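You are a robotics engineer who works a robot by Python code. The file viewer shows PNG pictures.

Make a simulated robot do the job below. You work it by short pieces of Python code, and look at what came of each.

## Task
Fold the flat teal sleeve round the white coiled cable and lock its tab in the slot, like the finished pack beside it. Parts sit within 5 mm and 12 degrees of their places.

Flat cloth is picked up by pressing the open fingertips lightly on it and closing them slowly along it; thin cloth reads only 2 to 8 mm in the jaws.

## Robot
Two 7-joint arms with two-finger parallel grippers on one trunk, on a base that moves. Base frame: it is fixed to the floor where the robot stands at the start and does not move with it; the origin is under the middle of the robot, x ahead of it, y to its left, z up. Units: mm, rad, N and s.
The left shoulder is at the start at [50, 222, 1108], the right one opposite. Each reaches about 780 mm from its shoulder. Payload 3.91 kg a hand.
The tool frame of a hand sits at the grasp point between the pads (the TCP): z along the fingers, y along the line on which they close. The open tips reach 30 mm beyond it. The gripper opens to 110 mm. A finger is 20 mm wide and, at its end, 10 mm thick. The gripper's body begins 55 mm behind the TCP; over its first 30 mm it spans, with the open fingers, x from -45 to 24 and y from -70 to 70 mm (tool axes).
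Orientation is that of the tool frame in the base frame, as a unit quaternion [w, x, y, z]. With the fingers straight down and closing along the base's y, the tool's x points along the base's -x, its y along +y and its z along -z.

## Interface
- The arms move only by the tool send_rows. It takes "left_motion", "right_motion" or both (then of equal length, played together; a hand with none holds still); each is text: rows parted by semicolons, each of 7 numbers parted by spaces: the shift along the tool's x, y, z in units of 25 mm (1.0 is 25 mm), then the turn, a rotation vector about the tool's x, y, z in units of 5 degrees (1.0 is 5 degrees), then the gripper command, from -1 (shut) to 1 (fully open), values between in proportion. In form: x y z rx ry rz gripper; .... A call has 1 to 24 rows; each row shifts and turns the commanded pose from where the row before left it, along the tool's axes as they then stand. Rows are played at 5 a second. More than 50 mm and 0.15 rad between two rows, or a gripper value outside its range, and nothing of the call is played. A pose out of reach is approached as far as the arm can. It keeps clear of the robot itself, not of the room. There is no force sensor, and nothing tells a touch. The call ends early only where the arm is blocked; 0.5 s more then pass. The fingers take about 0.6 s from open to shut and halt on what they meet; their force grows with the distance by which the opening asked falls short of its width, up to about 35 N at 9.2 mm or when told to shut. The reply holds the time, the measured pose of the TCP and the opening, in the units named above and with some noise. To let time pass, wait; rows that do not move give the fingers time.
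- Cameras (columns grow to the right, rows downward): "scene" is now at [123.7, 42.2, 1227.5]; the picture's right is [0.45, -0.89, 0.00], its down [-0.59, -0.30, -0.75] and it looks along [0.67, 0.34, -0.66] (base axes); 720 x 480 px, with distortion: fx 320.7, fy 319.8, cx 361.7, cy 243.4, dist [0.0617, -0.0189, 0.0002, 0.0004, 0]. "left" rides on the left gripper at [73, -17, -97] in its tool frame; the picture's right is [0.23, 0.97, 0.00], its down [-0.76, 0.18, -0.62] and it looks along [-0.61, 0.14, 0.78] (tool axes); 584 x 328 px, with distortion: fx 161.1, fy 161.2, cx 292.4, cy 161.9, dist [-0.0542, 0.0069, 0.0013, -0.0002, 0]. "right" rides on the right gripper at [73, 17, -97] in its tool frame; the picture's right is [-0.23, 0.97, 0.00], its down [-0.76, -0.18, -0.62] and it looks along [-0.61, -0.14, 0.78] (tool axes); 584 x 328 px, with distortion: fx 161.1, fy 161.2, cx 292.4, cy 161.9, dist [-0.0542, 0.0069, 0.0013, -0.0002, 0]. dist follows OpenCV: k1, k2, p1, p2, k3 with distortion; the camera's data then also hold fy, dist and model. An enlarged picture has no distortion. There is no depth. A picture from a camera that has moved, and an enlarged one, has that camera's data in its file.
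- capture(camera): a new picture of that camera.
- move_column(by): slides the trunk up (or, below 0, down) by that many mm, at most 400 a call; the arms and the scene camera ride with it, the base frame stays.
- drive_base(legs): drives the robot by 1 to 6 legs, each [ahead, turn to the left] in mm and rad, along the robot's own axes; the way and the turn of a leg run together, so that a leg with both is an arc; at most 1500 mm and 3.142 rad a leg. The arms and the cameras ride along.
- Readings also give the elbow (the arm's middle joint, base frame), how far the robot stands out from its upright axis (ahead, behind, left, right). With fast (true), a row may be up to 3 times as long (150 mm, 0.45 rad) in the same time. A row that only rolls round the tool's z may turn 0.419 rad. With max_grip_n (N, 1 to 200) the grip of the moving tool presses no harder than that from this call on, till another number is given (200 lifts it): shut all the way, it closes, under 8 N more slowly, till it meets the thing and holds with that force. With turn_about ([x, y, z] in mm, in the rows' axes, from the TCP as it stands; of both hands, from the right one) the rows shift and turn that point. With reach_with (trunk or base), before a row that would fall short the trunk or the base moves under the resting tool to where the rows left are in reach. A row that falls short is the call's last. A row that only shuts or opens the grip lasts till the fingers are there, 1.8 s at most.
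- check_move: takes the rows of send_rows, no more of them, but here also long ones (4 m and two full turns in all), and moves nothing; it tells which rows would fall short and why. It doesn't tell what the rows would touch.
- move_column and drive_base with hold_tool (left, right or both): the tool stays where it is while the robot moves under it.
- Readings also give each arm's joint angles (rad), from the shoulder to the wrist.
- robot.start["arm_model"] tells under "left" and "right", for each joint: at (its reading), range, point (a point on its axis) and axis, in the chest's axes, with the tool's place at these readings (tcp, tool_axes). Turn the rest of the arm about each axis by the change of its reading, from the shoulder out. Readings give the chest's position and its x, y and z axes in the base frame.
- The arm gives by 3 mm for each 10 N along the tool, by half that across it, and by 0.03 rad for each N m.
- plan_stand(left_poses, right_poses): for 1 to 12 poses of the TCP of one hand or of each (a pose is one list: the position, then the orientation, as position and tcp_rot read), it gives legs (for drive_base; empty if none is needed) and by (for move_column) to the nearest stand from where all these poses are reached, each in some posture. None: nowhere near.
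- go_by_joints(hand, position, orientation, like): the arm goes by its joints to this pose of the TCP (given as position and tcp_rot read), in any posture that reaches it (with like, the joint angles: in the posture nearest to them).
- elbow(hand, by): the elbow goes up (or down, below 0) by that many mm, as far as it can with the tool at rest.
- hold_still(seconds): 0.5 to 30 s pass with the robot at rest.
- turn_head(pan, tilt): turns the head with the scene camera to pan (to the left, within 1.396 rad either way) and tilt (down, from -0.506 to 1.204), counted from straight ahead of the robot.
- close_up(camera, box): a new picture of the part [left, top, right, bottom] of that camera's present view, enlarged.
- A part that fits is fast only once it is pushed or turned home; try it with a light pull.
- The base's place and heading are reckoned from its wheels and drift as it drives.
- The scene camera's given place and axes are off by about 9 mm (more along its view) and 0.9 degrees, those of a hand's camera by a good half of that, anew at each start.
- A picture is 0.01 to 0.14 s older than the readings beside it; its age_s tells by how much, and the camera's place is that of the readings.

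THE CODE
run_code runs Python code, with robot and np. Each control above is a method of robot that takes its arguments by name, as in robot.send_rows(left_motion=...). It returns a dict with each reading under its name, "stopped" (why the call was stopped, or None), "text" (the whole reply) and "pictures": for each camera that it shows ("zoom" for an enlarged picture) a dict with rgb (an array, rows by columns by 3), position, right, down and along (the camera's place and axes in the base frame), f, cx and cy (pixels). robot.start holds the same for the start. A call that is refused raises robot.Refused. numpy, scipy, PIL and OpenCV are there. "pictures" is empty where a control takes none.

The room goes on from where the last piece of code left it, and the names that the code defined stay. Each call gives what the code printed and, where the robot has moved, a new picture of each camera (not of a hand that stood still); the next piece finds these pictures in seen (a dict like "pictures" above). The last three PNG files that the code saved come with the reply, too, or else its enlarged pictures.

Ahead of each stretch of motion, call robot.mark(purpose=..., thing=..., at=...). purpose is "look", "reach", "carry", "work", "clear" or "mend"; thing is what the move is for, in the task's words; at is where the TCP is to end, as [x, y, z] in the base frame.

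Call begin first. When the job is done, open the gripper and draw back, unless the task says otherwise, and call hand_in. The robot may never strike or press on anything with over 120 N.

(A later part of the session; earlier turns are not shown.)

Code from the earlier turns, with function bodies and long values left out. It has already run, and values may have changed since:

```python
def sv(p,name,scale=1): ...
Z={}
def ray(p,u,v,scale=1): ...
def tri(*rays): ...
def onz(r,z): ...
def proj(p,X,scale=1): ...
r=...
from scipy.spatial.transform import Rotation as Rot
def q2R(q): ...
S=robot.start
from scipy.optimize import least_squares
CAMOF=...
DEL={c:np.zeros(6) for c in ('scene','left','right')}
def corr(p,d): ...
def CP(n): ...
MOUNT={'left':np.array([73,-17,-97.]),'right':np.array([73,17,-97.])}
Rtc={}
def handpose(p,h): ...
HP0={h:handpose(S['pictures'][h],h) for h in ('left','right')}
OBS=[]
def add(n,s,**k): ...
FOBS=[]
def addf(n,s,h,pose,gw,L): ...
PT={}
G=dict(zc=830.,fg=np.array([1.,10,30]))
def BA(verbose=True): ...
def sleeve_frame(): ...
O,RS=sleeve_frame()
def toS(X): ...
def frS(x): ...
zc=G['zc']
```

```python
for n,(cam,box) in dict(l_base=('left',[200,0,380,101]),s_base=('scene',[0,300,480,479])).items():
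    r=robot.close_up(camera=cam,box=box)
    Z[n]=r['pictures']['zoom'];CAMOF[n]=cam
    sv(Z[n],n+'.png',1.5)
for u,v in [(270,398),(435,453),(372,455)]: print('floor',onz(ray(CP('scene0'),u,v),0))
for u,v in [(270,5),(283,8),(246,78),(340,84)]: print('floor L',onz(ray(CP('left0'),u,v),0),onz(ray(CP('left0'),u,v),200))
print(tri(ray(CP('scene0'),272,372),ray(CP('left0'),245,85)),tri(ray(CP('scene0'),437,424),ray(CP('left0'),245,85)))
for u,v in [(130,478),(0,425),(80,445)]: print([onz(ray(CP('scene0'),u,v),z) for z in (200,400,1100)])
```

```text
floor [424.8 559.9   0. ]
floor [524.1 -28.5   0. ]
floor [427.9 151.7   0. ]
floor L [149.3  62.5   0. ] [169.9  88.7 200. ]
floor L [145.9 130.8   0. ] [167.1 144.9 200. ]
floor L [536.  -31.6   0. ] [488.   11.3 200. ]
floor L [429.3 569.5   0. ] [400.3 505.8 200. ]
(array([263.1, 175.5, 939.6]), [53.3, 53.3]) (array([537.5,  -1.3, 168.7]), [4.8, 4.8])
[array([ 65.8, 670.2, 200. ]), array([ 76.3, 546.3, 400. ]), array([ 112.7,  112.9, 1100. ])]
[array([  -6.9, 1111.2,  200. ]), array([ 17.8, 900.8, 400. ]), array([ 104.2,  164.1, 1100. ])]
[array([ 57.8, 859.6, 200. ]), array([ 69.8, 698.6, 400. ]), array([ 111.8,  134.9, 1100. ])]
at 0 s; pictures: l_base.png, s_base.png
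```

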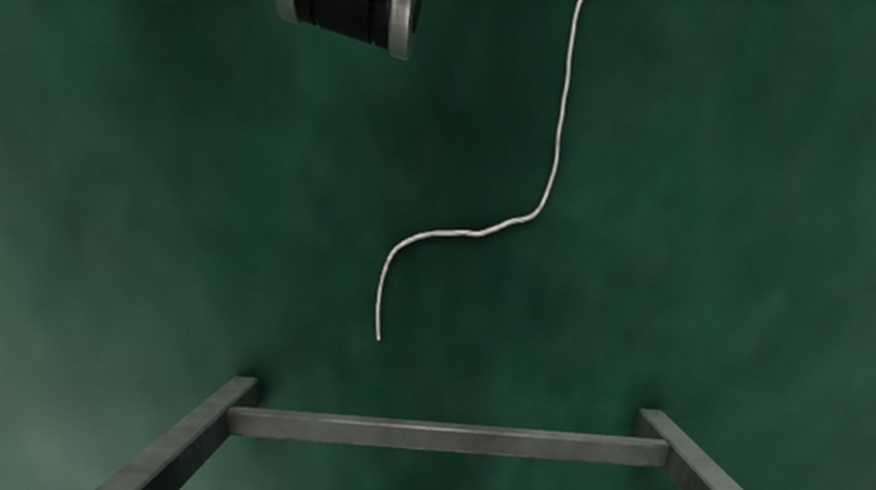

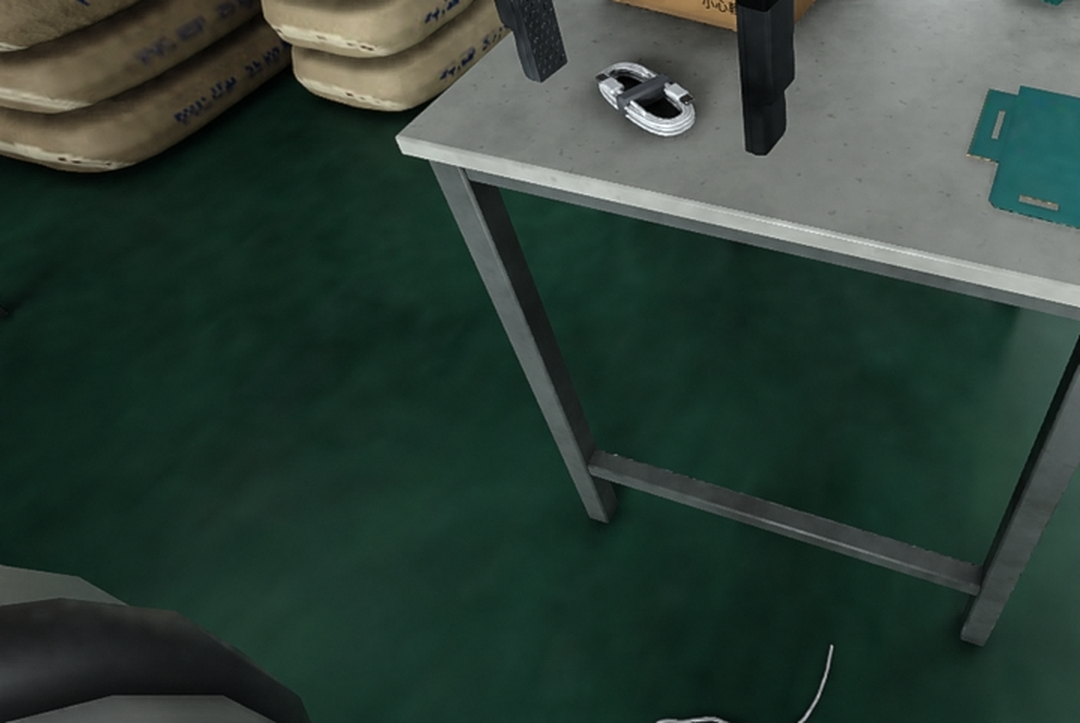

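```python
AM=S['arm_model']
def FK(h,q,full=False):
    m=AM[h];R=np.eye(3);t=np.zeros(3);pts=[];axs=[]
    for i in range(7):
        a=np.array(m['axis'][i]);a=a/np.linalg.norm(a);p=np.array(m['point'][i])
        pts.append(R@p+t);axs.append(R@a)
        Ri=Rot.from_rotvec(a*(q[i]-m['at'][i])).as_matrix()
        t=t+R@(p-Ri@p);R=R@Ri
    T=R@np.array(m['tcp'])+t;RT=R@np.array(m['tool_axes']).T
    return (T,RT,np.array(pts),np.array(axs)) if full else (T,RT)
def IK(h,T,RT,q0,w=0.02):
    rg=np.array(AM[h]['range']);mid=rg.mean(1);hw=(rg[:,1]-rg[:,0])/2
    def f(q):
        t,R=FK(h,q)
        return np.r_[(t-T)/1.0,Rot.from_matrix(RT.T@R).as_rotvec()*200,w*10*(q-q0),0.5*((q-mid)/hw)**4]
    s=least_squares(f,np.clip(q0,rg[:,0]+1e-3,rg[:,1]-1e-3),bounds=(rg[:,0],rg[:,1]))
    return s.x,np.linalg.norm(s.fun[:6]),np.min(np.minimum(s.x-rg[:,0],rg[:,1]-s.x))
U_=np.array([1.,0,0]);V_=np.array([0,1.,0]);W_=np.array([0,0,1.])
def Rzy(z,y):
    z=np.array(z,float);z/=np.linalg.norm(z);y=np.array(y,float);y=y-z*(y@z);y/=np.linalg.norm(y)
    return np.stack([np.cross(y,z),y,z],1)
def hdir(e): e=np.radians(e);return np.array([0,-np.cos(e),np.sin(e)])
def ndir(e): e=np.radians(e);return np.array([0,np.sin(e),np.cos(e)])
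def R_face(e,s): return Rzy(-hdir(e),s*ndir(e))   # closing in the v-z plane
def R_edge(e,s): return Rzy(-hdir(e),s*U_)        # closing along the creases
for s in (1,-1): print(s,'face x',R_face(90,s)[:,0],'edge x',R_edge(90,s)[:,0])
def tip2tcp(p,R): return np.array(p,float)-30*R[:,2]
def test(X0,Y0,zch,yaw,sf,se,verbose=False):
    Ry=Rot.from_euler('z',yaw,degrees=True).as_matrix();o=np.array([X0,Y0,801-zch])
    seqR=[([0,-166,0],R_face(60,sf)),([0,-166,0],R_face(30,sf)),([0,-166,0],R_face(0,sf)),([0,-162,4],R_face(55,sf)),([0,-162,4],R_face(110,sf)),([0,68,0],R_edge(90,se)),([0,25,18],R_edge(90,se)),([0,-115,0],R_edge(50,se)),([0,-115,0],R_edge(20,se)),([0,-65,50],R_edge(80,se)),([0,-30,50],R_edge(130,se)),([0,-20,60],R_edge(20,se)),([0,0,25],R_edge(70,se))]
    q=np.array(AM['right']['at']);out=[]
    for p,R in seqR:
        q,e,m=IK('right',o+Ry@tip2tcp(p,R),Ry@R,q);out.append((e,m))
        if verbose: print(p,np.round(q,2).tolist(),round(e,1),round(m,2),FK('right',q,True)[2][3])
    return np.array(out)
for sf,se in ((1,1),(1,-1),(-1,1),(-1,-1)):
    print(sf,se);test(470,40,1060,0,sf,se,True)
```

```text
1 face x [-1.  0.  0.] edge x [-0.  1.  0.]
-1 face x [1. 0. 0.] edge x [ 0. -1. -0.]
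1 1
[0, -166, 0] [1.21, 0.82, -1.29, 1.65, -1.43, 1.23, -2.41] 0.0 0.59 [ 254.1 -427.5  -71.6]
[0, -166, 0] [0.64, 0.74, -0.63, 1.5, -1.24, 1.29, -2.82] 0.0 0.18 [ 199.5 -414.5 -172.1]
[0, -166, 0] [0.42, 0.11, 0.28, 1.24, -1.57, 1.86, -3.0] 10.0 0.0 [ 189.2 -260.5 -261. ]
[0, -162, 4] [0.79, 0.65, -0.67, 1.65, -1.68, 1.53, -2.45] 0.0 0.47 [ 235.1 -392.7 -160. ]
[0, -162, 4] [1.63, 0.32, -1.81, 1.49, -1.63, 1.67, -1.98] 0.0 0.33 [ 338.6 -296.4   12.7]
[0, 68, 0] [1.55, -0.19, -1.69, 0.98, -1.53, 1.47, -0.41] 0.0 0.21 [ 338.5 -147.4   -9.6]
[0, 25, 18] [1.62, -0.03, -1.72, 1.18, -1.47, 1.45, -0.37] 0.0 0.37 [ 346.7 -194.1   11.5]
[0, -115, 0] [1.25, 0.78, -1.42, 1.64, -1.28, 1.02, -0.9] 0.0 0.88 [ 264.4 -417.9  -68.4]
[0, -115, 0] [0.83, 0.79, -1.07, 1.46, -0.83, 1.0, -1.48] 0.0 1.01 [ 220.8 -421.2 -142.1]
[0, -65, 50] [1.62, 0.39, -1.61, 1.54, -1.45, 1.39, -0.43] 0.0 0.62 [ 332.5 -317.    13.2]
[0, -30, 50] [1.62, -0.4, -1.9, 0.7, -1.62, 2.0, -0.55] 0.0 0.0 [316.5 -88.5   6.9]
[0, -20, 60] [0.83, 0.57, -0.9, 1.59, -1.2, 0.97, -1.06] 0.0 0.93 [ 249.8 -368.6 -166.1]
[0, 0, 25] [1.41, 0.3, -1.44, 1.47, -1.59, 1.32, -0.42] 0.0 0.69 [ 337.  -291.1  -42.7]
1 -1
[0, -166, 0] [1.21, 0.82, -1.29, 1.65, -1.43, 1.23, -2.41] 0.0 0.59 [ 254.1 -427.5  -71.6]
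[0, -166, 0] [0.64, 0.74, -0.63, 1.5, -1.24, 1.29, -2.82] 0.0 0.18 [ 199.5 -414.5 -172.1]
[0, -166, 0] [0.42, 0.11, 0.28, 1.24, -1.57, 1.86, -3.0] 10.0 0.0 [ 189.2 -260.5 -261. ]
[0, -162, 4] [0.79, 0.65, -0.67, 1.65, -1.68, 1.53, -2.45] 0.0 0.47 [ 235.1 -392.7 -160. ]
[0, -162, 4] [1.63, 0.32, -1.81, 1.49, -1.63, 1.67, -1.98] 0.0 0.33 [ 338.6 -296.4   12.7]
[0, 68, 0] [1.73, -0.1, -1.92, 1.4, -1.57, 1.18, -3.0] 67.0 0.0 [ 341.6 -173.7   39.9]
[0, 25, 18] [1.77, 0.03, -1.9, 1.53, -1.57, 1.22, -3.0] 66.3 0.0 [ 343.3 -210.8   53. ]
[0, -115, 0] [2.02, 0.55, -2.57, 1.95, -1.88, 0.01, -3.0] 66.1 0.0 [ 290.3 -369.5   97.4]
[0, -115, 0] [1.69, 0.66, -2.45, 1.47, -2.68, -0.86, -2.31] 0.0 0.12 [ 293.1 -394.4   14.7]
[0, -65, 50] [2.21, 0.19, -2.57, 1.82, -2.86, -0.23, -1.67] 112.8 0.0 [ 295.6 -269.   162.7]
[0, -30, 50] [2.81, -0.4, -2.57, 1.95, -2.86, -0.53, -1.16] 207.4 0.0 [153.8 -96.  249.5]
[0, -20, 60] [1.81, 0.52, -2.36, 1.59, -2.6, -0.65, -2.2] 0.0 0.21 [ 311.9 -356.6   48. ]
[0, 0, 25] [2.15, 0.04, -2.57, 1.66, -2.86, -0.35, -1.56] 62.1 0.0 [ 307.7 -222.5  150.1]
-1 1
[0, -166, 0] [1.34, 0.84, -1.47, 1.66, -1.34, 1.14, 0.71] 0.0 0.86 [ 257.8 -430.8  -47.6]
[0, -166, 0] [0.97, 0.91, -1.19, 1.5, -0.88, 1.04, 0.17] 0.0 0.97 [ 216.1 -446.7 -104.7]
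[0, -166, 0] [0.69, 0.75, -0.97, 1.18, -0.45, 1.27, -0.3] 0.0 0.74 [ 204.3 -413.8 -168.6]
[0, -162, 4] [1.17, 0.84, -1.26, 1.65, -1.37, 1.19, 0.67] 0.0 0.82 [ 247.3 -432.1  -77.2]
[0, -162, 4] [1.7, 0.3, -1.91, 1.49, -1.56, 1.6, 1.17] 0.0 0.4 [ 338.5 -291.5   30.6]
[0, 68, 0] [1.55, -0.19, -1.7, 0.98, -1.51, 1.46, -0.41] 0.0 0.21 [ 338.5 -147.1   -7.5]
[0, 25, 18] [1.62, -0.03, -1.72, 1.18, -1.46, 1.45, -0.38] 0.0 0.37 [ 346.6 -193.9   12.2]
[0, -115, 0] [1.25, 0.78, -1.42, 1.64, -1.27, 1.02, -0.9] 0.0 0.88 [ 264.5 -417.9  -67.9]
[0, -115, 0] [0.84, 0.79, -1.07, 1.46, -0.83, 0.99, -1.48] 0.0 1.01 [ 220.9 -421.3 -141.7]
[0, -65, 50] [1.62, 0.39, -1.61, 1.54, -1.45, 1.39, -0.43] 0.0 0.62 [ 332.5 -317.    13.3]
[0, -30, 50] [1.62, -0.4, -1.9, 0.7, -1.62, 2.0, -0.55] 0.0 0.0 [316.5 -88.5   6.9]
[0, -20, 60] [0.83, 0.57, -0.9, 1.59, -1.2, 0.97, -1.06] 0.0 0.93 [ 249.8 -368.6 -166.1]
[0, 0, 25] [1.41, 0.3, -1.44, 1.47, -1.59, 1.32, -0.42] 0.0 0.69 [ 337.  -291.1  -42.7]
-1 -1
[0, -166, 0] [1.34, 0.84, -1.47, 1.66, -1.34, 1.14, 0.71] 0.0 0.86 [ 257.8 -430.8  -47.6]
[0, -166, 0] [0.97, 0.91, -1.19, 1.5, -0.88, 1.04, 0.17] 0.0 0.97 [ 216.1 -446.7 -104.7]
[0, -166, 0] [0.69, 0.75, -0.97, 1.18, -0.45, 1.27, -0.3] 0.0 0.74 [ 204.3 -413.8 -168.6]
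[0, -162, 4] [1.17, 0.84, -1.26, 1.65, -1.37, 1.19, 0.67] 0.0 0.82 [ 247.3 -432.1  -77.2]
[0, -162, 4] [1.7, 0.3, -1.91, 1.49, -1.56, 1.6, 1.17] 0.0 0.4 [ 338.5 -291.5   30.6]
[0, 68, 0] [1.57, -0.19, -1.73, 0.98, -1.48, 1.44, 2.73] 0.0 0.21 [ 338.4 -146.4   -2.7]
[0, 25, 18] [1.66, -0.04, -1.79, 1.18, -1.4, 1.41, 2.76] 0.0 0.24 [ 345.8 -191.8   23.1]
[0, -115, 0] [1.34, 0.79, -1.54, 1.64, -1.2, 0.95, 2.22] 0.0 0.78 [ 268.2 -419.   -50.9]
[0, -115, 0] [0.91, 0.82, -1.2, 1.46, -0.73, 0.95, 1.61] 0.0 1.05 [ 226.5 -426.2 -127.2]
[0, -65, 50] [1.73, 0.38, -1.76, 1.54, -1.34, 1.29, 2.69] 0.0 0.31 [ 330.9 -314.    40.5]
[0, -30, 50] [1.62, -0.4, -1.9, 0.7, -1.62, 2.0, 2.6] 0.0 0.0 [316.5 -88.5   6.7]
[0, -20, 60] [0.89, 0.61, -1.0, 1.59, -1.11, 0.91, 2.05] 0.0 0.93 [ 255.1 -377.6 -150.7]
[0, 0, 25] [1.47, 0.3, -1.52, 1.47, -1.53, 1.26, 2.72] 0.0 0.28 [ 338.4 -292.2  -29.3]
at 0 s; pictures: none, as the robot has not moved
```

```python
pc=np.array([960.7,133.2,zc]);pu=np.array([-0.972,0.236,0]);pv=np.cross([0,0,1],pu)
for u,v,z in [(228,345,17),(305,372,17),(270,294,17),(358,318,17),(130,494,1)]:
    X=onz(ray(CP('pack2'),u,v,1.5),zc+z)-pc;print(round(X@pu,1),round(X@pv,1))
X=onz(ray(CP('pack'),233,305),zc+4)-pc;print(round(X@pu,1),round(X@pv,1))
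print('box',[onz(ray(CP('s_lf'),u,v,1.5),800) for u,v in [(437,262),(797,347),(956,330)]],onz(ray(CP('l_f'),648,515,2),800),onz(ray(CP('l_f'),903,548,2),800))
print(tri(ray(CP('scene0'),396,82),ray(CP('right0'),462,238)),onz(ray(CP('scene0'),393,143),800))
print(tri(ray(CP('scene0'),347,93),ray(CP('right0'),497,170)))
for X0 in (420,460):
  for Y0 in (-10,40):
    for zch in (980,1060):
      for yaw in (0,-10):
        o=test(X0,Y0,zch,yaw,1,1);print(X0,Y0,zch,yaw,np.round(o[:,0]).astype(int).tolist(),np.round(o[:,1],1).tolist())
```

```text
46.3 14.2
46.5 23.2
32.9 12.5
31.8 22.2
53.8 10.2
47.5 -18.9
box [array([681.9, 565.4, 800. ]), array([691. , 401.3, 800. ]), array([729.2, 352. , 800. ])] [693.2 354.4 800. ] [687.  569.2 800. ]
(array([906.8, 335. , 984. ]), [0.1, 0.1]) [974.  355.9 800. ]
(array([ 652.9,  314.1, 1003.3]), [31.8, 31.8])
420 -10 980 0 [0, 0, 0, 0, 0, 0, 0, 0, 0, 0, 0, 0, 0] [0.6, 0.3, 0.1, 0.5, 0.3, 0.4, 0.6, 0.6, 0.7, 0.6, 0.1, 0.6, 0.7]
420 -10 980 -10 [0, 0, 0, 0, 0, 0, 0, 0, 0, 0, 0, 0, 0] [0.4, 0.3, 0.2, 0.4, 0.3, 0.4, 0.6, 0.4, 0.5, 0.6, 0.1, 0.4, 0.7]
420 -10 1060 0 [0, 0, 1, 0, 0, 0, 0, 0, 0, 0, 0, 0, 0] [0.6, 0.1, 0.0, 0.4, 0.3, 0.5, 0.6, 0.7, 0.9, 0.6, 0.2, 0.7, 0.7]
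420 -10 1060 -10 [0, 0, 0, 0, 0, 0, 0, 0, 0, 0, 0, 0, 0] [0.4, 0.3, 0.0, 0.5, 0.3, 0.4, 0.6, 0.5, 0.6, 0.6, 0.1, 0.5, 0.7]
420 40 980 0 [0, 0, 0, 0, 0, 0, 0, 0, 0, 0, 0, 0, 0] [0.6, 0.4, 0.2, 0.5, 0.3, 0.3, 0.4, 0.6, 0.7, 0.6, 0.1, 0.6, 0.8]
420 40 980 -10 [0, 0, 0, 0, 0, 0, 0, 0, 0, 0, 0, 0, 0] [0.4, 0.4, 0.2, 0.4, 0.3, 0.3, 0.4, 0.4, 0.5, 0.6, 0.0, 0.5, 0.8]
420 40 1060 0 [0, 0, 0, 0, 0, 0, 0, 0, 0, 0, 0, 0, 0] [0.6, 0.2, 0.0, 0.5, 0.3, 0.3, 0.4, 0.6, 0.8, 0.6, 0.1, 0.7, 0.8]
420 40 1060 -10 [0, 0, 0, 0, 0, 0, 0, 0, 0, 0, 0, 0, 0] [0.4, 0.4, 0.0, 0.4, 0.3, 0.3, 0.4, 0.5, 0.6, 0.6, 0.0, 0.5, 0.8]
460 -10 980 0 [0, 0, 0, 0, 0, 0, 0, 0, 0, 0, 0, 0, 0] [0.6, 0.3, 0.1, 0.5, 0.3, 0.4, 0.5, 0.8, 0.9, 0.6, 0.1, 0.8, 0.8]
460 -10 980 -10 [0, 0, 0, 0, 0, 0, 0, 0, 0, 0, 0, 0, 0] [0.6, 0.4, 0.2, 0.5, 0.3, 0.4, 0.5, 0.6, 0.7, 0.6, 0.0, 0.6, 0.8]
460 -10 1060 0 [0, 0, 12, 0, 0, 0, 0, 0, 0, 0, 0, 0, 0] [0.5, 0.1, 0.0, 0.4, 0.3, 0.4, 0.6, 0.8, 1.0, 0.6, 0.1, 0.9, 0.8]
460 -10 1060 -10 [0, 0, 0, 0, 0, 0, 0, 0, 0, 0, 0, 0, 0] [0.6, 0.3, 0.0, 0.5, 0.3, 0.4, 0.5, 0.6, 0.8, 0.6, 0.1, 0.7, 0.8]
460 40 980 0 [0, 0, 0, 0, 0, 0, 0, 0, 0, 0, 0, 0, 0] [0.7, 0.4, 0.1, 0.5, 0.3, 0.2, 0.4, 0.8, 0.9, 0.6, 0.0, 0.8, 0.7]
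460 40 980 -10 [0, 0, 0, 0, 0, 0, 0, 0, 0, 0, 8, 0, 0] [0.6, 0.5, 0.2, 0.5, 0.3, 0.2, 0.4, 0.6, 0.6, 0.6, 0.0, 0.6, 0.7]
460 40 1060 0 [0, 0, 7, 0, 0, 0, 0, 0, 0, 0, 0, 0, 0] [0.6, 0.2, 0.0, 0.5, 0.3, 0.2, 0.4, 0.8, 1.0, 0.6, 0.0, 0.9, 0.7]
460 40 1060 -10 [0, 0, 0, 0, 0, 0, 0, 0, 0, 0, 4, 0, 0] [0.6, 0.4, 0.0, 0.6, 0.3, 0.2, 0.4, 0.6, 0.7, 0.6, 0.0, 0.7, 0.7]
at 0 s; pictures: none, as the robot has not moved
```

```python
robot.mark(purpose='look',thing='floor between the base and the table',at=[335,225,1039])
r=robot.turn_head(pan=0.12,tilt=1.0)
print(r['text'])
```

```text
clock: 1.2
left_position: [335.1, 225.0, 1039.0]
left_tcp_rot: [0.0, 0.0, 1.0, 0.001]
left_gripper_width: 110.0
left_joint angles: [1.735, 1.052, -1.299, 2.169, -1.26, 1.861, -1.967]
left_elbow: [209.6, 469.2, 1141.5]
right_position: [475.6, -41.3, 1086.4]
right_tcp_rot: [0.0, 0.0, 1.0, -0.001]
right_gripper_width: 110.0
right_joint angles: [1.789, 0.236, -1.318, 1.293, -1.44, 1.918, -2.033]
right_elbow: [335.9, -273.8, 1176.6]
trunk travel left (down, up): [-350.0, 132.0]
robot x, y, heading: [-2.3, -5.7, -0.002]
stands out: [520.0, 293.0, 536.0, 341.0]
chest position: [0.1, -0.5, 1107.8]
chest axes: [[1.0, 0.0, 0.0], [0.0, 1.0, 0.0], [0.0, 0.0, 1.0]]
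head pan, tilt: [0.12, 1.0]
at 1 s; pictures: scene
```

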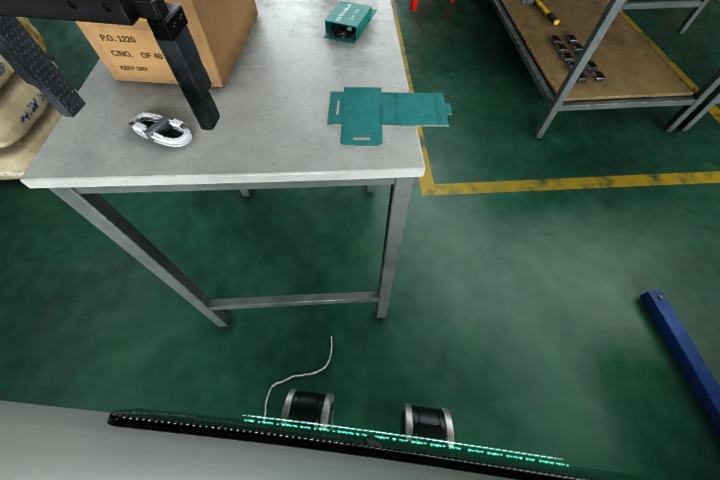

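```python
Z['scene1']=seen['scene'];CAMOF['scene1']='scene'
for u,v in [(310,392),(428,406)]: print([onz(ray(CP('scene1'),u,v),z) for z in (0,100,400,600)])
print(tri(ray(CP('scene1'),290,390),ray(CP('l_base'),405,58,1.5)))
print(onz(ray(CP('scene1'),650,293),30),onz(ray(CP('scene1'),719,420),30))
```

```text
[array([242. , 192.6,   0. ]), array([230.8, 177.2, 100. ]), array([197.3, 131. , 400. ]), array([175. , 100.2, 600. ])]
[array([ 245.3, -202.4,    0. ]), array([ 233.8, -184.8,  100. ]), array([ 199.5, -131.9,  400. ]), array([176.6, -96.7, 600. ])]
(array([193.7, 164. , 449.3]), [3.2, 3.2])
[  735.8 -1028.7    30. ] [  317.7 -1083.8    30. ]
at 1 s; pictures: none, as the robot has not moved
```

```python
robot.mark(purpose='reach',thing='white coiled cable and teal sleeve',at=[526,277,949])
r=robot.drive_base(legs=[[222,0.12]])
print(r['stopped'])
r=robot.move_column(by=-90)
print(r['text'])
ST=r
```

```text
None
clock: 4.8
left_position: [526.3, 272.3, 949.1]
left_tcp_rot: [0.0, -0.056, 0.998, -0.001]
left_gripper_width: 110.0
left_joint angles: [1.726, 1.052, -1.293, 2.171, -1.264, 1.861, -1.965]
left_elbow: [376.9, 505.9, 1051.5]
right_position: [695.8, 25.9, 998.1]
right_tcp_rot: [0.0, -0.055, 0.998, -0.001]
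right_gripper_width: 110.0
right_joint angles: [1.785, 0.236, -1.314, 1.295, -1.443, 1.92, -2.032]
right_elbow: [584.3, -218.5, 1085.4]
trunk travel left (down, up): [-260.0, 222.0]
robot x, y, heading: [218.3, 10.7, 0.111]
stands out: [520.0, 293.0, 536.0, 341.0]
chest position: [220.0, 11.6, 1019.9]
chest axes: [[0.9937, 0.1119, 0.0001], [-0.1119, 0.9937, 0.0], [-0.0001, 0.0, 1.0]]
head pan, tilt: [0.12, 1.0]
at 5 s; pictures: scene, right, left
```

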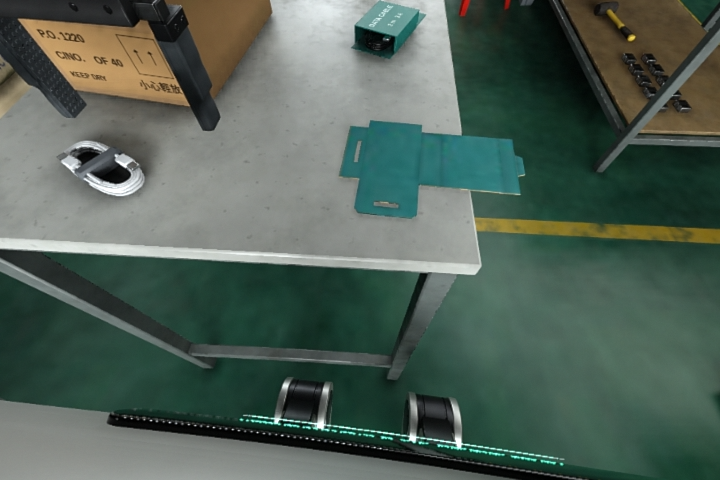

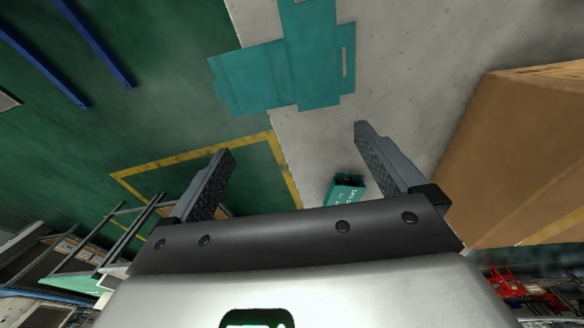

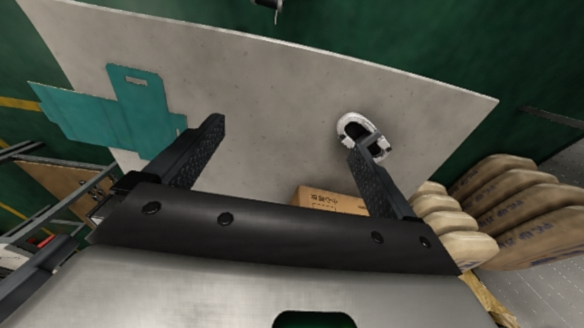

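```python
def zoom(name,cam,box,save=None):
    r=robot.close_up(camera=cam,box=[int(round(b)) for b in box])
    Z[name]=r['pictures']['zoom'];CAMOF[name]=cam
    if save: sv(Z[name],name+'.png',save)
    return Z[name]
for c in ('scene','left','right'): Z[c+'2']=seen[c];CAMOF[c+'2']=c
zoom('s2','scene',[335,105,530,235],1.5)
zoom('r2','right',[190,0,390,122],2)
zoom('l2','left',[20,55,215,170],2)
zoom('s2c','scene',[45,125,160,205])
zoom('l2c','left',[315,100,415,170])
```

```text
at 5 s; pictures: s2.png, r2.png, l2.png
```

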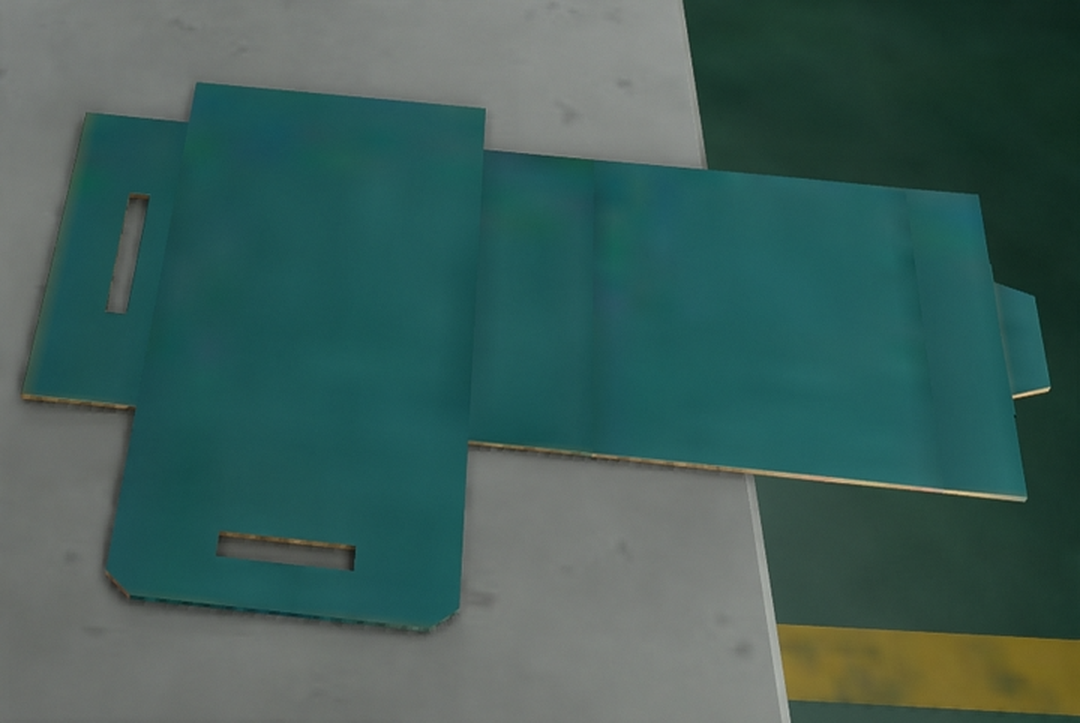

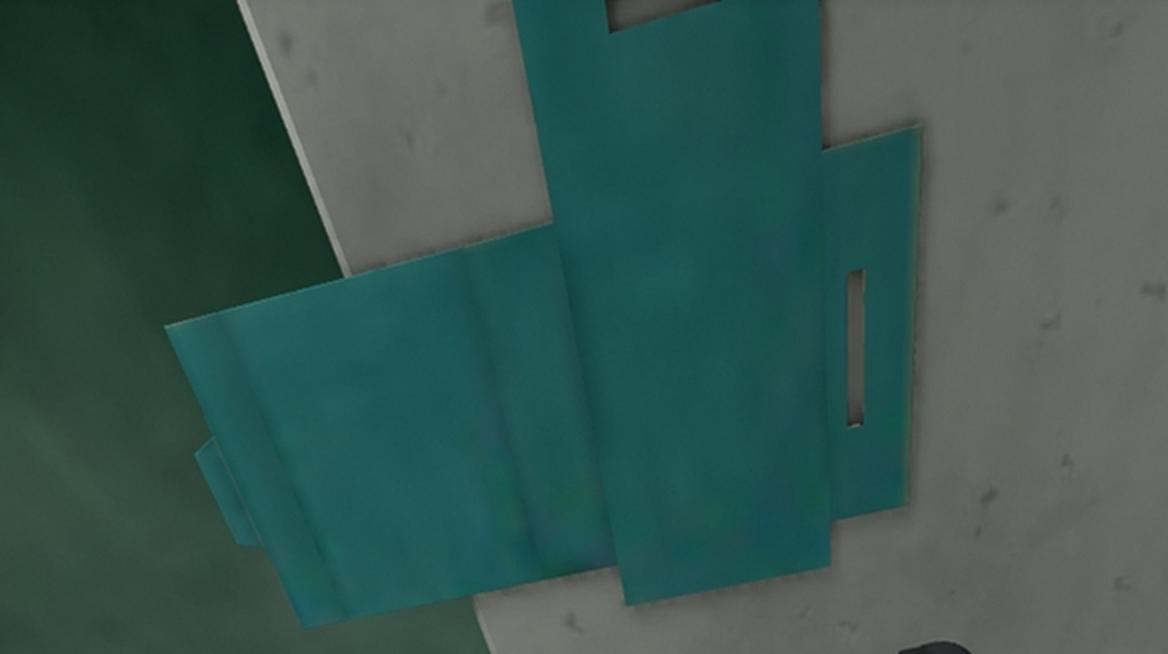

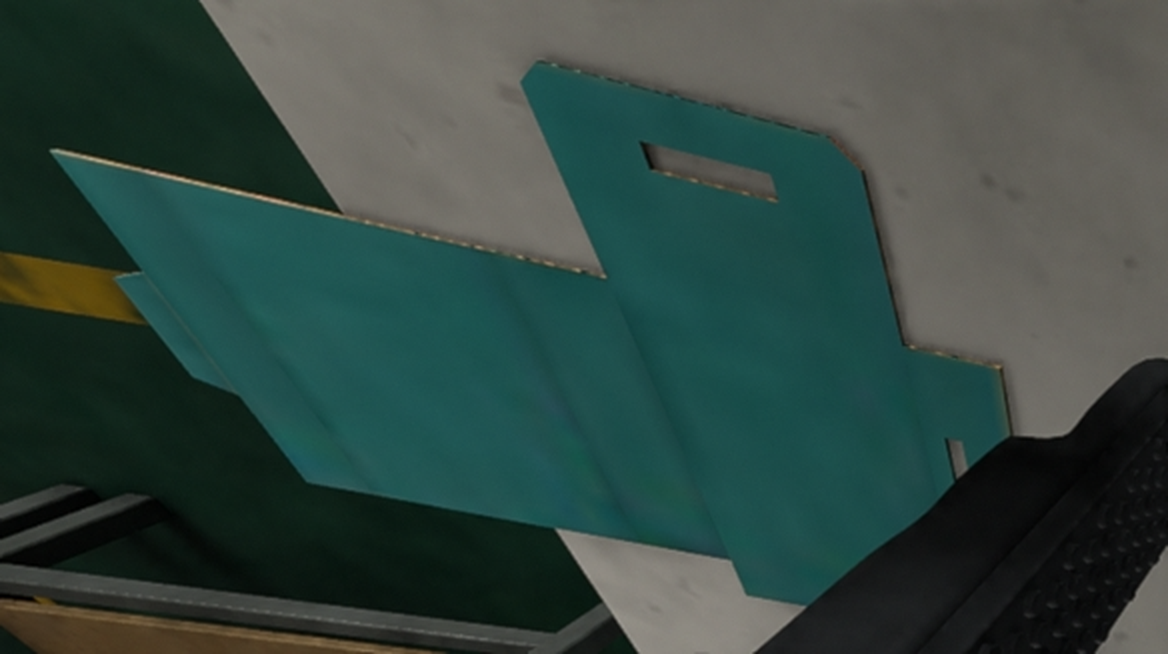

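```python
OLD={n for n in Z if n not in ('scene2','left2','right2','s2','r2','l2','s2c','l2c')}
add('s2',1.5,c_Bfr=(486,108),c_Bfl=(197,82),c_Sn=(468,440),c_Sf=(484,149),c_Hfr=(356,545),c_Hfl=(219,532),c_Hnl=(217,555),c_Hnr=(354,570),c_Wfo=(86,113),c_Wno=(23,394),c_Wnr=(134,405),c_Wfr=(188,122),c_Lfo=(129,193),c_Lfi=(150,195),c_Lno=(106,311),c_Lni=(127,313),c_E1=(106,567),c_E2=(127,594),c_E3=(432,627),c_E4=(460,606),p_Fn=(1026,497),p_Ff=(978,195),p_Tn=(1050,387),p_Tf=(1035,296))
add('r2',2,c_Bfr=(626,605),c_Bfl=(830,566),c_Sn=(552,222),c_Sf=(617,566),c_Hfr=(610,33),c_Wfo=(907,505),c_Wno=(921,125),c_Wnr=(823,150),c_Wfr=(831,520),c_Lfo=(863,426),c_Lfi=(847,429),c_Lno=(864,269),c_Lni=(847,273),p_Fn=(165,326),p_Ff=(303,628),p_Tn=(195,454),p_Tf=(238,545))
add('l2',2,c_Bfr=(747,595),c_Sn=(606,279),c_Sf=(730,559),c_Hfr=(651,171),c_Hfl=(778,204),c_Hnr=(639,141),c_Hnl=(771,174),c_Wno=(1001,369),c_Wnr=(905,348),c_E4=(520,81),c_E3=(538,62),c_E2=(830,139),c_E1=(862,173),p_Fn=(51,151),p_Ff=(306,482),p_Tn=(116,278),p_Tf=(194,377))
add('tab',1.5,p_Tf=(635,265),p_Tn=(655,453),p_Ff=(516,40),p_Fn=(576,663))
ODO=np.zeros(3)
def odo(p,o):
    Rz=Rot.from_euler('z',o[2]).as_matrix();q=dict(p)
    q['position']=Rz@np.array(p['position'])+[o[0],o[1],0]
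    for k in ('right','down','along'): q[k]=Rz@np.array(p[k])
    return q
def CP(n):
    p=corr(Z[n],DEL[CAMOF[n]])
    return odo(p,ODO) if n in OLD else p
def BA(verbose=True):
    global ODO
    names=sorted({o[4] for o in OBS})
    x0=list(np.concatenate([DEL[c] for c in ('scene','left','right')]))+[G['zc']]+list(G['fg'])+list(ODO)
    idx={}
    for a in names:
        if a not in PT:
            o=[o for o in OBS if o[4]==a]
            PT[a]=onz(ray(CP(o[0][0]),o[0][2],o[0][3],o[0][1]),G['zc'])
        k=2 if a.startswith('c_') else 3
        idx[a]=(len(x0),k);x0+=list(PT[a][:k])
    def unpack(x):
        D={c:x[6*i:6*i+6] for i,c in enumerate(('scene','left','right'))}
        P={a:(np.r_[x[i:i+2],x[18]] if k==2 else x[i:i+3]) for a,(i,k) in idx.items()}
        return D,P
    def res(x):
        D,P=unpack(x);r=[];cp={};cf={}
        for n in {o[0] for o in OBS}|{o[0] for o in FOBS}:
            cf[n]=corr(Z[n],D[CAMOF[n]]);cp[n]=odo(cf[n],x[22:25]) if n in OLD else cf[n]
        for n,s,u,v,a in OBS:
            r+=list((proj(cp[n],P[a],s)[0]-[u,v])/(1.5+0.0005*Z[n]['f']*s)/(1.5 if n in OLD else 1))
        for n,s,h,(R,t),gw,sx,sy,u,v in FOBS:
            X=R@np.array([sx*x[20],sy*(gw/2+x[19]),x[21]])+t
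            r+=list((proj(cf[n],X,s)[0]-[u,v])/(1.5+0.001*Z[n]['f']*s))
        for c in D:
            k=1 if c=='scene' else 0.55
            r+=list(D[c][:3]/(7*k))+list(D[c][3:]/(0.012*k))
        r+=[(x[19]-1)/1.5,(x[20]-10)/0.7,(x[21]-30)/0.7,x[22]/5,x[23]/5,x[24]/0.01]
        return np.array(r)
    s=least_squares(res,np.array(x0),loss='soft_l1',x_scale='jac',max_nfev=30)
    D,P=unpack(s.x);DEL.update({c:D[c].copy() for c in D});PT.update(P);G['zc']=s.x[18];G['fg']=s.x[19:22];ODO=s.x[22:25].copy()
    cov=np.linalg.pinv(s.jac.T@s.jac)
    if verbose:
        for c in D: print(c,D[c][:3],np.degrees(D[c][3:]).round(2).tolist())
        print('zc',G['zc'],'+-',np.sqrt(cov[18,18]),'finger',G['fg'],'odo',ODO[:2],np.degrees(ODO[2]),'rms',np.sqrt(np.mean(s.fun**2)))
        f=s.fun
        for i,o in enumerate(OBS+FOBS):
            if np.hypot(*f[2*i:2*i+2])>2: print('  big',o[0],o[4] if i<len(OBS) else o[5:],f[2*i:2*i+2])
    return s
BA()
O,RS=sleeve_frame();print(O,np.degrees(np.arctan2(RS[1,0],RS[0,0])))
for a in sorted(PT): print(a,toS(PT[a]))
sv(Z['s2c'],'s2c.png',1.5);sv(Z['l2c'],'l2c.png',2)
```

```text
scene [-1.1  8.9  2.2] [-1.04, 0.69, 0.38]
left [ 0.7 -0.3  7.4] [0.29, 0.08, -0.01]
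right [ 3.3 -4.4  2.9] [0.1, -0.23, -0.38]
zc 801.3810440754651 +- 1.4325916378654193 finger [ 0.9  9.6 29.4] odo [-0.1  1.1] -0.27924590435248026 rms 0.46004652645416383
  big l_f (-1, -1, 303, 209) [0.4 2.2]
[661.1  64.4 801.4] 5.030268139302544
c_Bfl [65.7 37.7  0. ]
c_Bfr [ 65.5 -37.9   0. ]
c_E1 [-96.9  37.9   0. ]
c_E2 [-103.3   32.2    0. ]
c_E3 [-103.1  -32.5    0. ]
c_E4 [-97.4 -38.3   0. ]
c_Hfl [-83.4  14.8   0. ]
c_Hfr [-83.6 -14.9   0. ]
c_Hnl [-90.3  14.8   0. ]
c_Hnr [-90.3 -15.3   0. ]
c_Lfi [21.2 44.1  0. ]
c_Lfo [21.2 49.3  0. ]
c_Lni [-20.8  44.2   0. ]
c_Lno [-20.8  49.2   0. ]
c_Sf [ 49.9 -38.3   0. ]
c_Sn [-49.7 -38.2   0. ]
c_Wfo [49.6 64.5  0. ]
c_Wfr [49.5 38.2  0. ]
c_Wno [-49.5  64.5   0. ]
c_Wnr [-49.7  38.3   0. ]
p_Ff [  49.  -161.3    0.9]
p_Fn [ -49.8 -161.5    0.5]
p_Tf [  15.2 -171.4    0.2]
p_Tn [ -14.9 -171.1    0.2]
p_a1 [-83.8 404.   15.9]
p_a2 [-75.  401.2  15.1]
p_b1 [-81.1 302.9  15.7]
p_b2 [-88.5 308.1  13.7]
at 5 s; pictures: s2c.png, l2c.png
```

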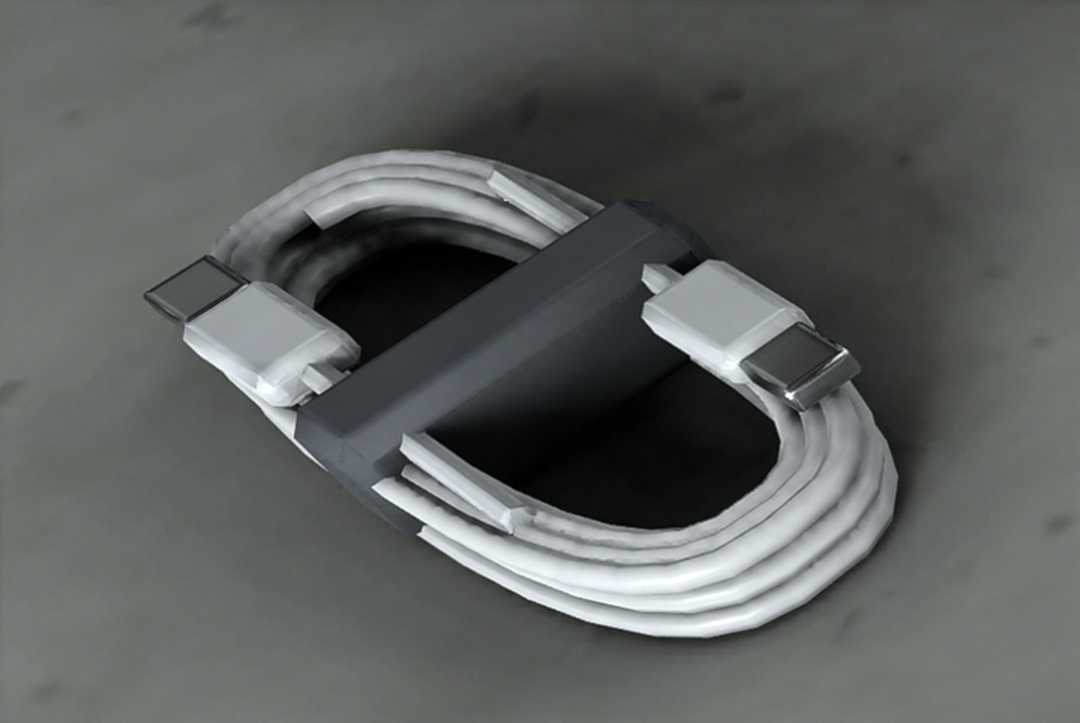

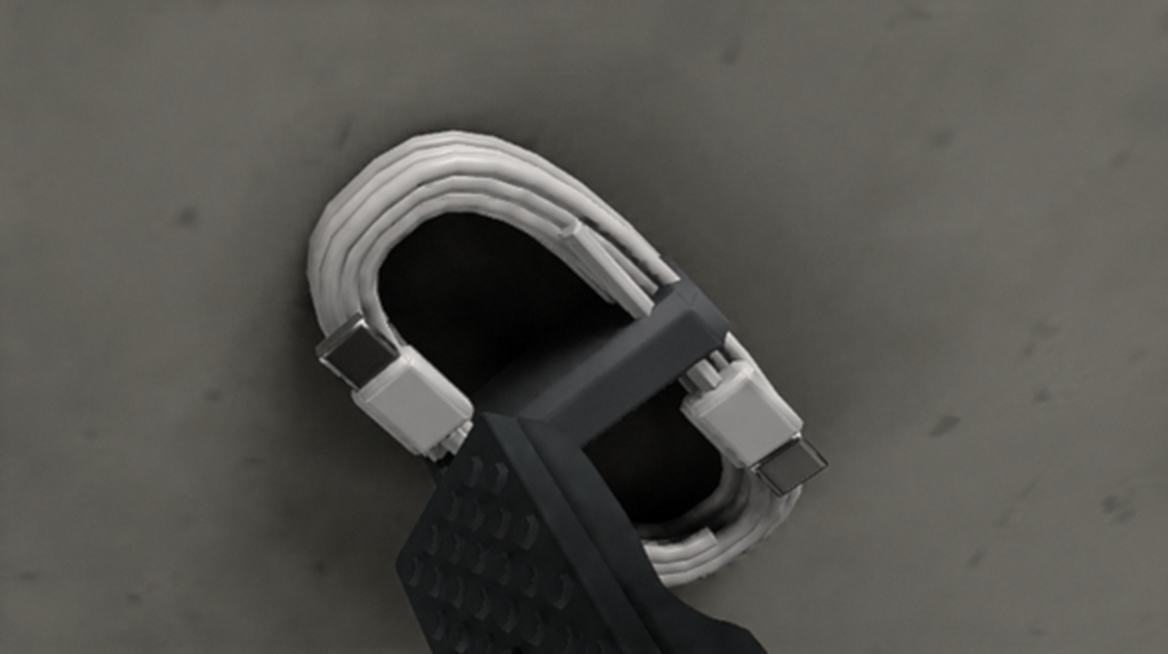

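```python
OBS=[o for o in OBS if not (o[4] in('p_b1','p_b2') and o[0]=='cable')]
add('s2c',1.5,p_a1=(143,295),p_a2=(207,256),p_b1=(848,351),p_b2=(787,391))
add('l2c',2,p_a1=(829,465),p_a2=(781,496),p_b1=(320,358),p_b2=(361,322))
BA()
O,RS=sleeve_frame();print(O,np.degrees(np.arctan2(RS[1,0],RS[0,0])))
for a in ('p_a1','p_a2','p_b1','p_b2'): print(a,PT[a])
cc=sum(PT[a] for a in ('p_a1','p_a2','p_b1','p_b2'))/4;print('centre',cc)
for zt in (818,820,822):
    P=[onz(ray(CP('s2c'),u,v,1.5),zt) for u,v in [(297,409),(343,437),(620,203),(662,228)]]
    d=P[2]+P[3]-P[0]-P[1];print(zt,np.mean(P,0),np.linalg.norm(d)/2,np.degrees(np.arctan2(d[1],d[0])),np.linalg.norm(P[0]-P[1]))
P=[onz(ray(CP('l2c'),u,v,2),820) for u,v in [(690,308),(555,418),(727,338),(582,447)]]
for d in (P[1]-P[0],P[3]-P[2]): print(np.degrees(np.arctan2(d[1],d[0])))
print(P)
```

```text
scene [-1.9  8.9  2.4] [-0.95, 0.8, 0.45]
left [ 0.7 -0.2  6.6] [0.21, 0.09, -0.03]
right [ 3.5 -4.2  2.3] [0.03, -0.3, -0.33]
zc 802.2750093556608 +- 1.7673859611883942 finger [ 0.9  9.7 28.8] odo [-0.3  1.9] -0.33783967869553644 rms 0.4992048057567738
  big l_f (-1, -1, 303, 209) [0.5 2.3]
[661.3  64.3 802.3] 4.924367462271452
p_a1 [543.8 460.9 816.7]
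p_a2 [552.5 457.5 816.7]
p_b1 [555.8 360.8 816.6]
p_b2 [547.1 364.1 816.6]
centre [549.8 410.8 816.7]
818 [549.4 411.  818. ] 47.949319477449045 -21.51438892700454 9.706955020377144
820 [547.9 408.4 820. ] 47.6189794519976 -21.51438892700455 9.640080332614383
822 [546.4 405.8 822. ] 47.288639426546155 -21.514388927004564 9.573205644851805
-17.97643142043225
-20.06685095238879
[array([524.9, 413.2, 820. ]), array([551.1, 404.7, 820. ]), array([527.5, 422.9, 820. ]), array([554.6, 413. , 820. ])]
at 5 s; pictures: none, as the robot has not moved
```

```python
from scipy.spatial.transform import Slerp
O[2]=801.6
def pose_of(r,h): return np.array(r[h+'_position'],float),q2R(r[h+'_tcp_rot'])
CMD={h:pose_of(ST,h) for h in ('left','right')}
GR={'left':110.,'right':110.}
def gcmd(w): return float(np.clip(w/55-1,-1,1))
def rows_of(start,path):
    t,R=start;out=[]
    for (T,Q,w) in path:
        d=R.T@(T-t)/25;rv=np.degrees(Rot.from_matrix(R.T@Q).as_rotvec())/5
        out.append(' '.join('%.5f'%a for a in (*d,*rv,gcmd(w))));t,R=T,Q
    return '; '.join(out)
def ease(n,k=1.0):
    s=np.arange(1,n+1)/n
    return (1-k)*s+k*(0.5-0.5*np.cos(np.pi*s))
def seg(A,B,n,k=0.6,via=None):
    sl=Slerp([0,1],Rot.from_matrix([A[1],B[1]]));out=[]
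    for s in ease(n,k):
        s=min(max(s,0),1)
        T=A[0]*(1-s)+B[0]*s if via is None else A[0]*(1-s)**2+2*s*(1-s)*np.array(via)+B[0]*s*s
        out.append((T,sl(s).as_matrix(),A[2]*(1-s)+B[2]*s))
    return out
def cur(h): return (CMD[h][0].copy(),CMD[h][1].copy(),GR[h])
def steps(h,path):
    t,R=CMD[h];m=[0,0]
    for T,Q,w in path:
        m=[max(m[0],np.linalg.norm(T-t)),max(m[1],Rot.from_matrix(R.T@Q).magnitude())];t,R=T,Q
    return round(m[0],1),round(m[1],3)
def show(r,hs=('left','right')):
    for h in hs:
        t,R=pose_of(r,h)
        print(h,'tcp',t,'err',t-CMD[h][0],'rot err',np.round(np.degrees(Rot.from_matrix(R@CMD[h][1].T).as_rotvec()),2).tolist(),'tipS',toS(t+30*R[:,2]),'w',r[h+'_gripper_width'],'q',r[h+'_joint angles'])
    print('stopped',r['stopped'],'clock',r['clock'],'chest',r['chest position'],r['robot x, y, heading'])
def go(left=None,right=None,**kw):
    global ST
    P={h:list(p) for h,p in (('left',left),('right',right)) if p}
    n=max(len(p) for p in P.values())
    for h in P: P[h]+= [P[h][-1]]*(n-len(P[h]))
    for i in range(0,n,24):
        r=robot.send_rows(**{h+'_motion':rows_of(CMD[h],P[h][i:i+24]) for h in P},**kw);ST=r
        for h in P:
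            T,Q,w=P[h][i:i+24][-1];CMD[h]=(T.copy(),Q.copy());GR[h]=w
        if r['stopped']: print(r['text']);break
    show(r);return r
def chk(left=None,right=None):
    r=robot.check_move(**{h+'_motion':rows_of(CMD[h],p) for h,p in (('left',left),('right',right)) if p});print(r['text']);return r
def SP(tip,R,w): return (frS(tip2tcp(tip,R)),RS@R,w)     # pose by the fingertips' place in the sleeve's frame
def Rdown(yaw): return Rot.from_euler('z',yaw,degrees=True).as_matrix()@np.diag([-1.,1,-1])
def TABP(e,d,w,sf=1,off=(0,0,0)): return SP(np.array([0,-161.8,-0.8])+d*hdir(e)+off,R_face(e,sf),w)
for e0 in (0,10,20):
    chk(right=[TABP(45,90,30),TABP(e0,25,30),TABP(e0,4.5,30),TABP(60,4.5,0),TABP(112,4.5,0),SP([0,-80,90],R_edge(90,1),110),SP([0,68,0],R_edge(90,1),110),SP([0,25,18],R_edge(90,1),110),SP([0,-60,80],R_edge(70,1),110),SP([0,-115,0],R_edge(20,1),110),SP([0,-65,50],R_edge(80,1),110),SP([0,-30,50],R_edge(125,1),110),SP([0,-20,60],R_edge(20,1),110),SP([0,0,25],R_edge(70,1),110)])
def R_hold(a): a=np.radians(a);return Rzy([np.cos(a),0,-np.sin(a)],V_)
chk(left=[(np.array([549.8,410.8,880]),Rdown(69),80),(np.array([549.8,410.8,834]),Rdown(69),80),(np.array([549.8,410.8,880]),Rdown(69),80),SP([0,0,40],R_face(90,1),0),SP([0,0,4],R_face(90,1),0),SP([-50,0,50],R_hold(70),0),SP([-85,0,7],R_hold(45),0),SP([-60,60,60],R_hold(60),0),SP([0,60,40],R_face(135,1),0),SP([0,42,20],R_face(150,1),0)])
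```

```text
every row is in reach
every row is in reach
every row is in reach
left hand would fall short: row 4, 5, 6 (row 4: the arm would meet the other arm; short by 53.0 mm and 0.157 rad; another posture of the arm reaches the last pose; with reach_with the robot looks for a place from which the rows are in reach)
at 5 s; pictures: scene
```

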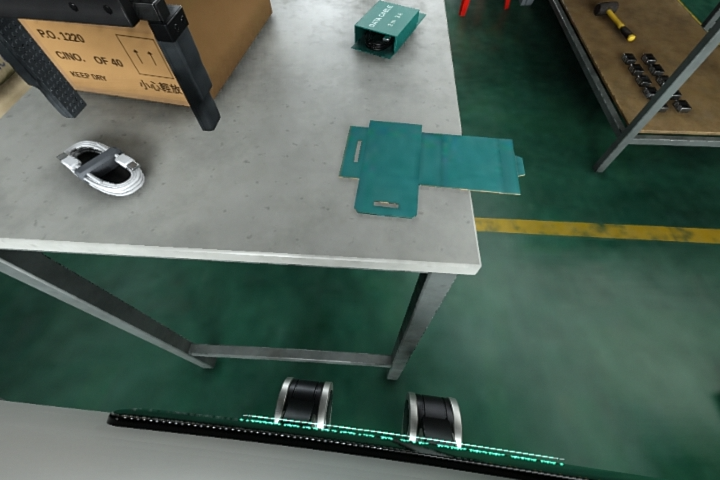

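```python
for a in (45,35):
    HOLD=SP([-82,0,10*np.cos(np.radians(a))],R_hold(a),0)
    Rp=[TABP(45,90,30),TABP(5,25,30),TABP(5,25,30),TABP(5,25,30),TABP(5,25,30),TABP(5,25,30),TABP(5,4.5,30),TABP(60,4.5,0),TABP(112,4.5,0),SP([0,-80,70],R_edge(90,1),110),SP([0,68,40],R_edge(90,1),110),SP([0,68,0],R_edge(90,1),110),SP([0,25,18],R_edge(90,1),110),SP([0,-60,80],R_edge(70,1),110),SP([0,-115,0],R_edge(20,1),110),SP([0,-65,50],R_edge(80,1),110),SP([0,-30,50],R_edge(125,1),110),SP([0,-20,60],R_edge(20,1),110),SP([0,0,25],R_edge(70,1),110)]
    Lp=[(np.array([549.8,410.8,880]),Rdown(69),80),(np.array([549.8,410.8,834]),Rdown(69),80),SP([0,0,40],R_face(90,1),0),SP([0,0,4],R_face(90,1),0),SP([-50,0,50],R_hold(70),0),HOLD]
    Lp+=[HOLD]*(len(Rp)-len(Lp))
    Lp+=[SP([-90,60,50],R_hold(55),0),SP([0,70,45],R_face(135,1),0),SP([0,42,20],R_face(150,1),0)]
    Rp+=[Rp[-1]]*3
    chk(left=Lp,right=Rp)
```

```text
every row is in reach
every row is in reach
at 5 s; pictures: scene
```

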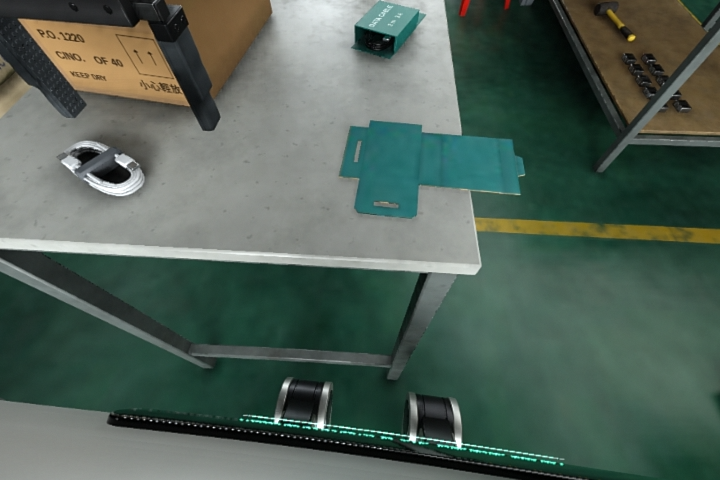

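```python
CAB=np.array([549.8,410.8,0])
Lt=(CAB+[0,0,868],Rdown(69),80)
Rt=TABP(8,30,26)
n=15
Lp=seg(cur('left'),Lt,n,via=CAB+[-5,-15,935])
Rp=seg(cur('right'),Rt,n,via=frS([5,-240,130]))
print(steps('left',Lp),steps('right',Rp))
for T,Q,w in Rp: print(toS(T+30*Q[:,2]),end=' ')
robot.mark(purpose='reach',thing='white coiled cable (left hand) and sleeve tab (right hand)',at=Lt[0].tolist())
r=go(Lp,Rp)
```

```text
(np.float64(15.9), 0.098) (np.float64(26.0), 0.128)
[ 29.4 -52.8 162.1] [ 27.  -68.  155.8] [ 24.3 -85.9 147.8] [  21.1 -105.2  138. ] [  17.9 -124.6  126.7] [  14.6 -142.9  114.1] [  11.6 -159.   100.5] [   8.8 -172.2   86.1] [   6.4 -182.1   71.4] [   4.4 -188.8   56.9] [   2.9 -192.5   43. ] [   1.7 -194.    30.2] [   0.9 -193.8   19.1] [   0.3 -192.7   10. ] [   0.  -191.5    3.4] left tcp [549.9 412.6 867. ] err [ 0.1  1.8 -1. ] rot err [-0.13, 0.19, -0.03] tipS [-81.2 356.5  35.4] w 79.8 q [1.536, 1.367, -1.395, 1.981, -1.518, 1.707, -1.433]
right tcp [ 680.3 -157.   808.9] err [ 0.  -0.9 -0.3] rot err [0.05, -0.13, 0.12] tipS [  -0.1 -192.4    3.1] w 25.9 q [0.356, 0.74, -0.229, 1.457, -0.948, 1.473, -3.011]
stopped None clock 8.5 chest [219.3, 11.9, 1017.4] [218.3, 10.7, 0.111]
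at 9 s; pictures: scene, right, left
```

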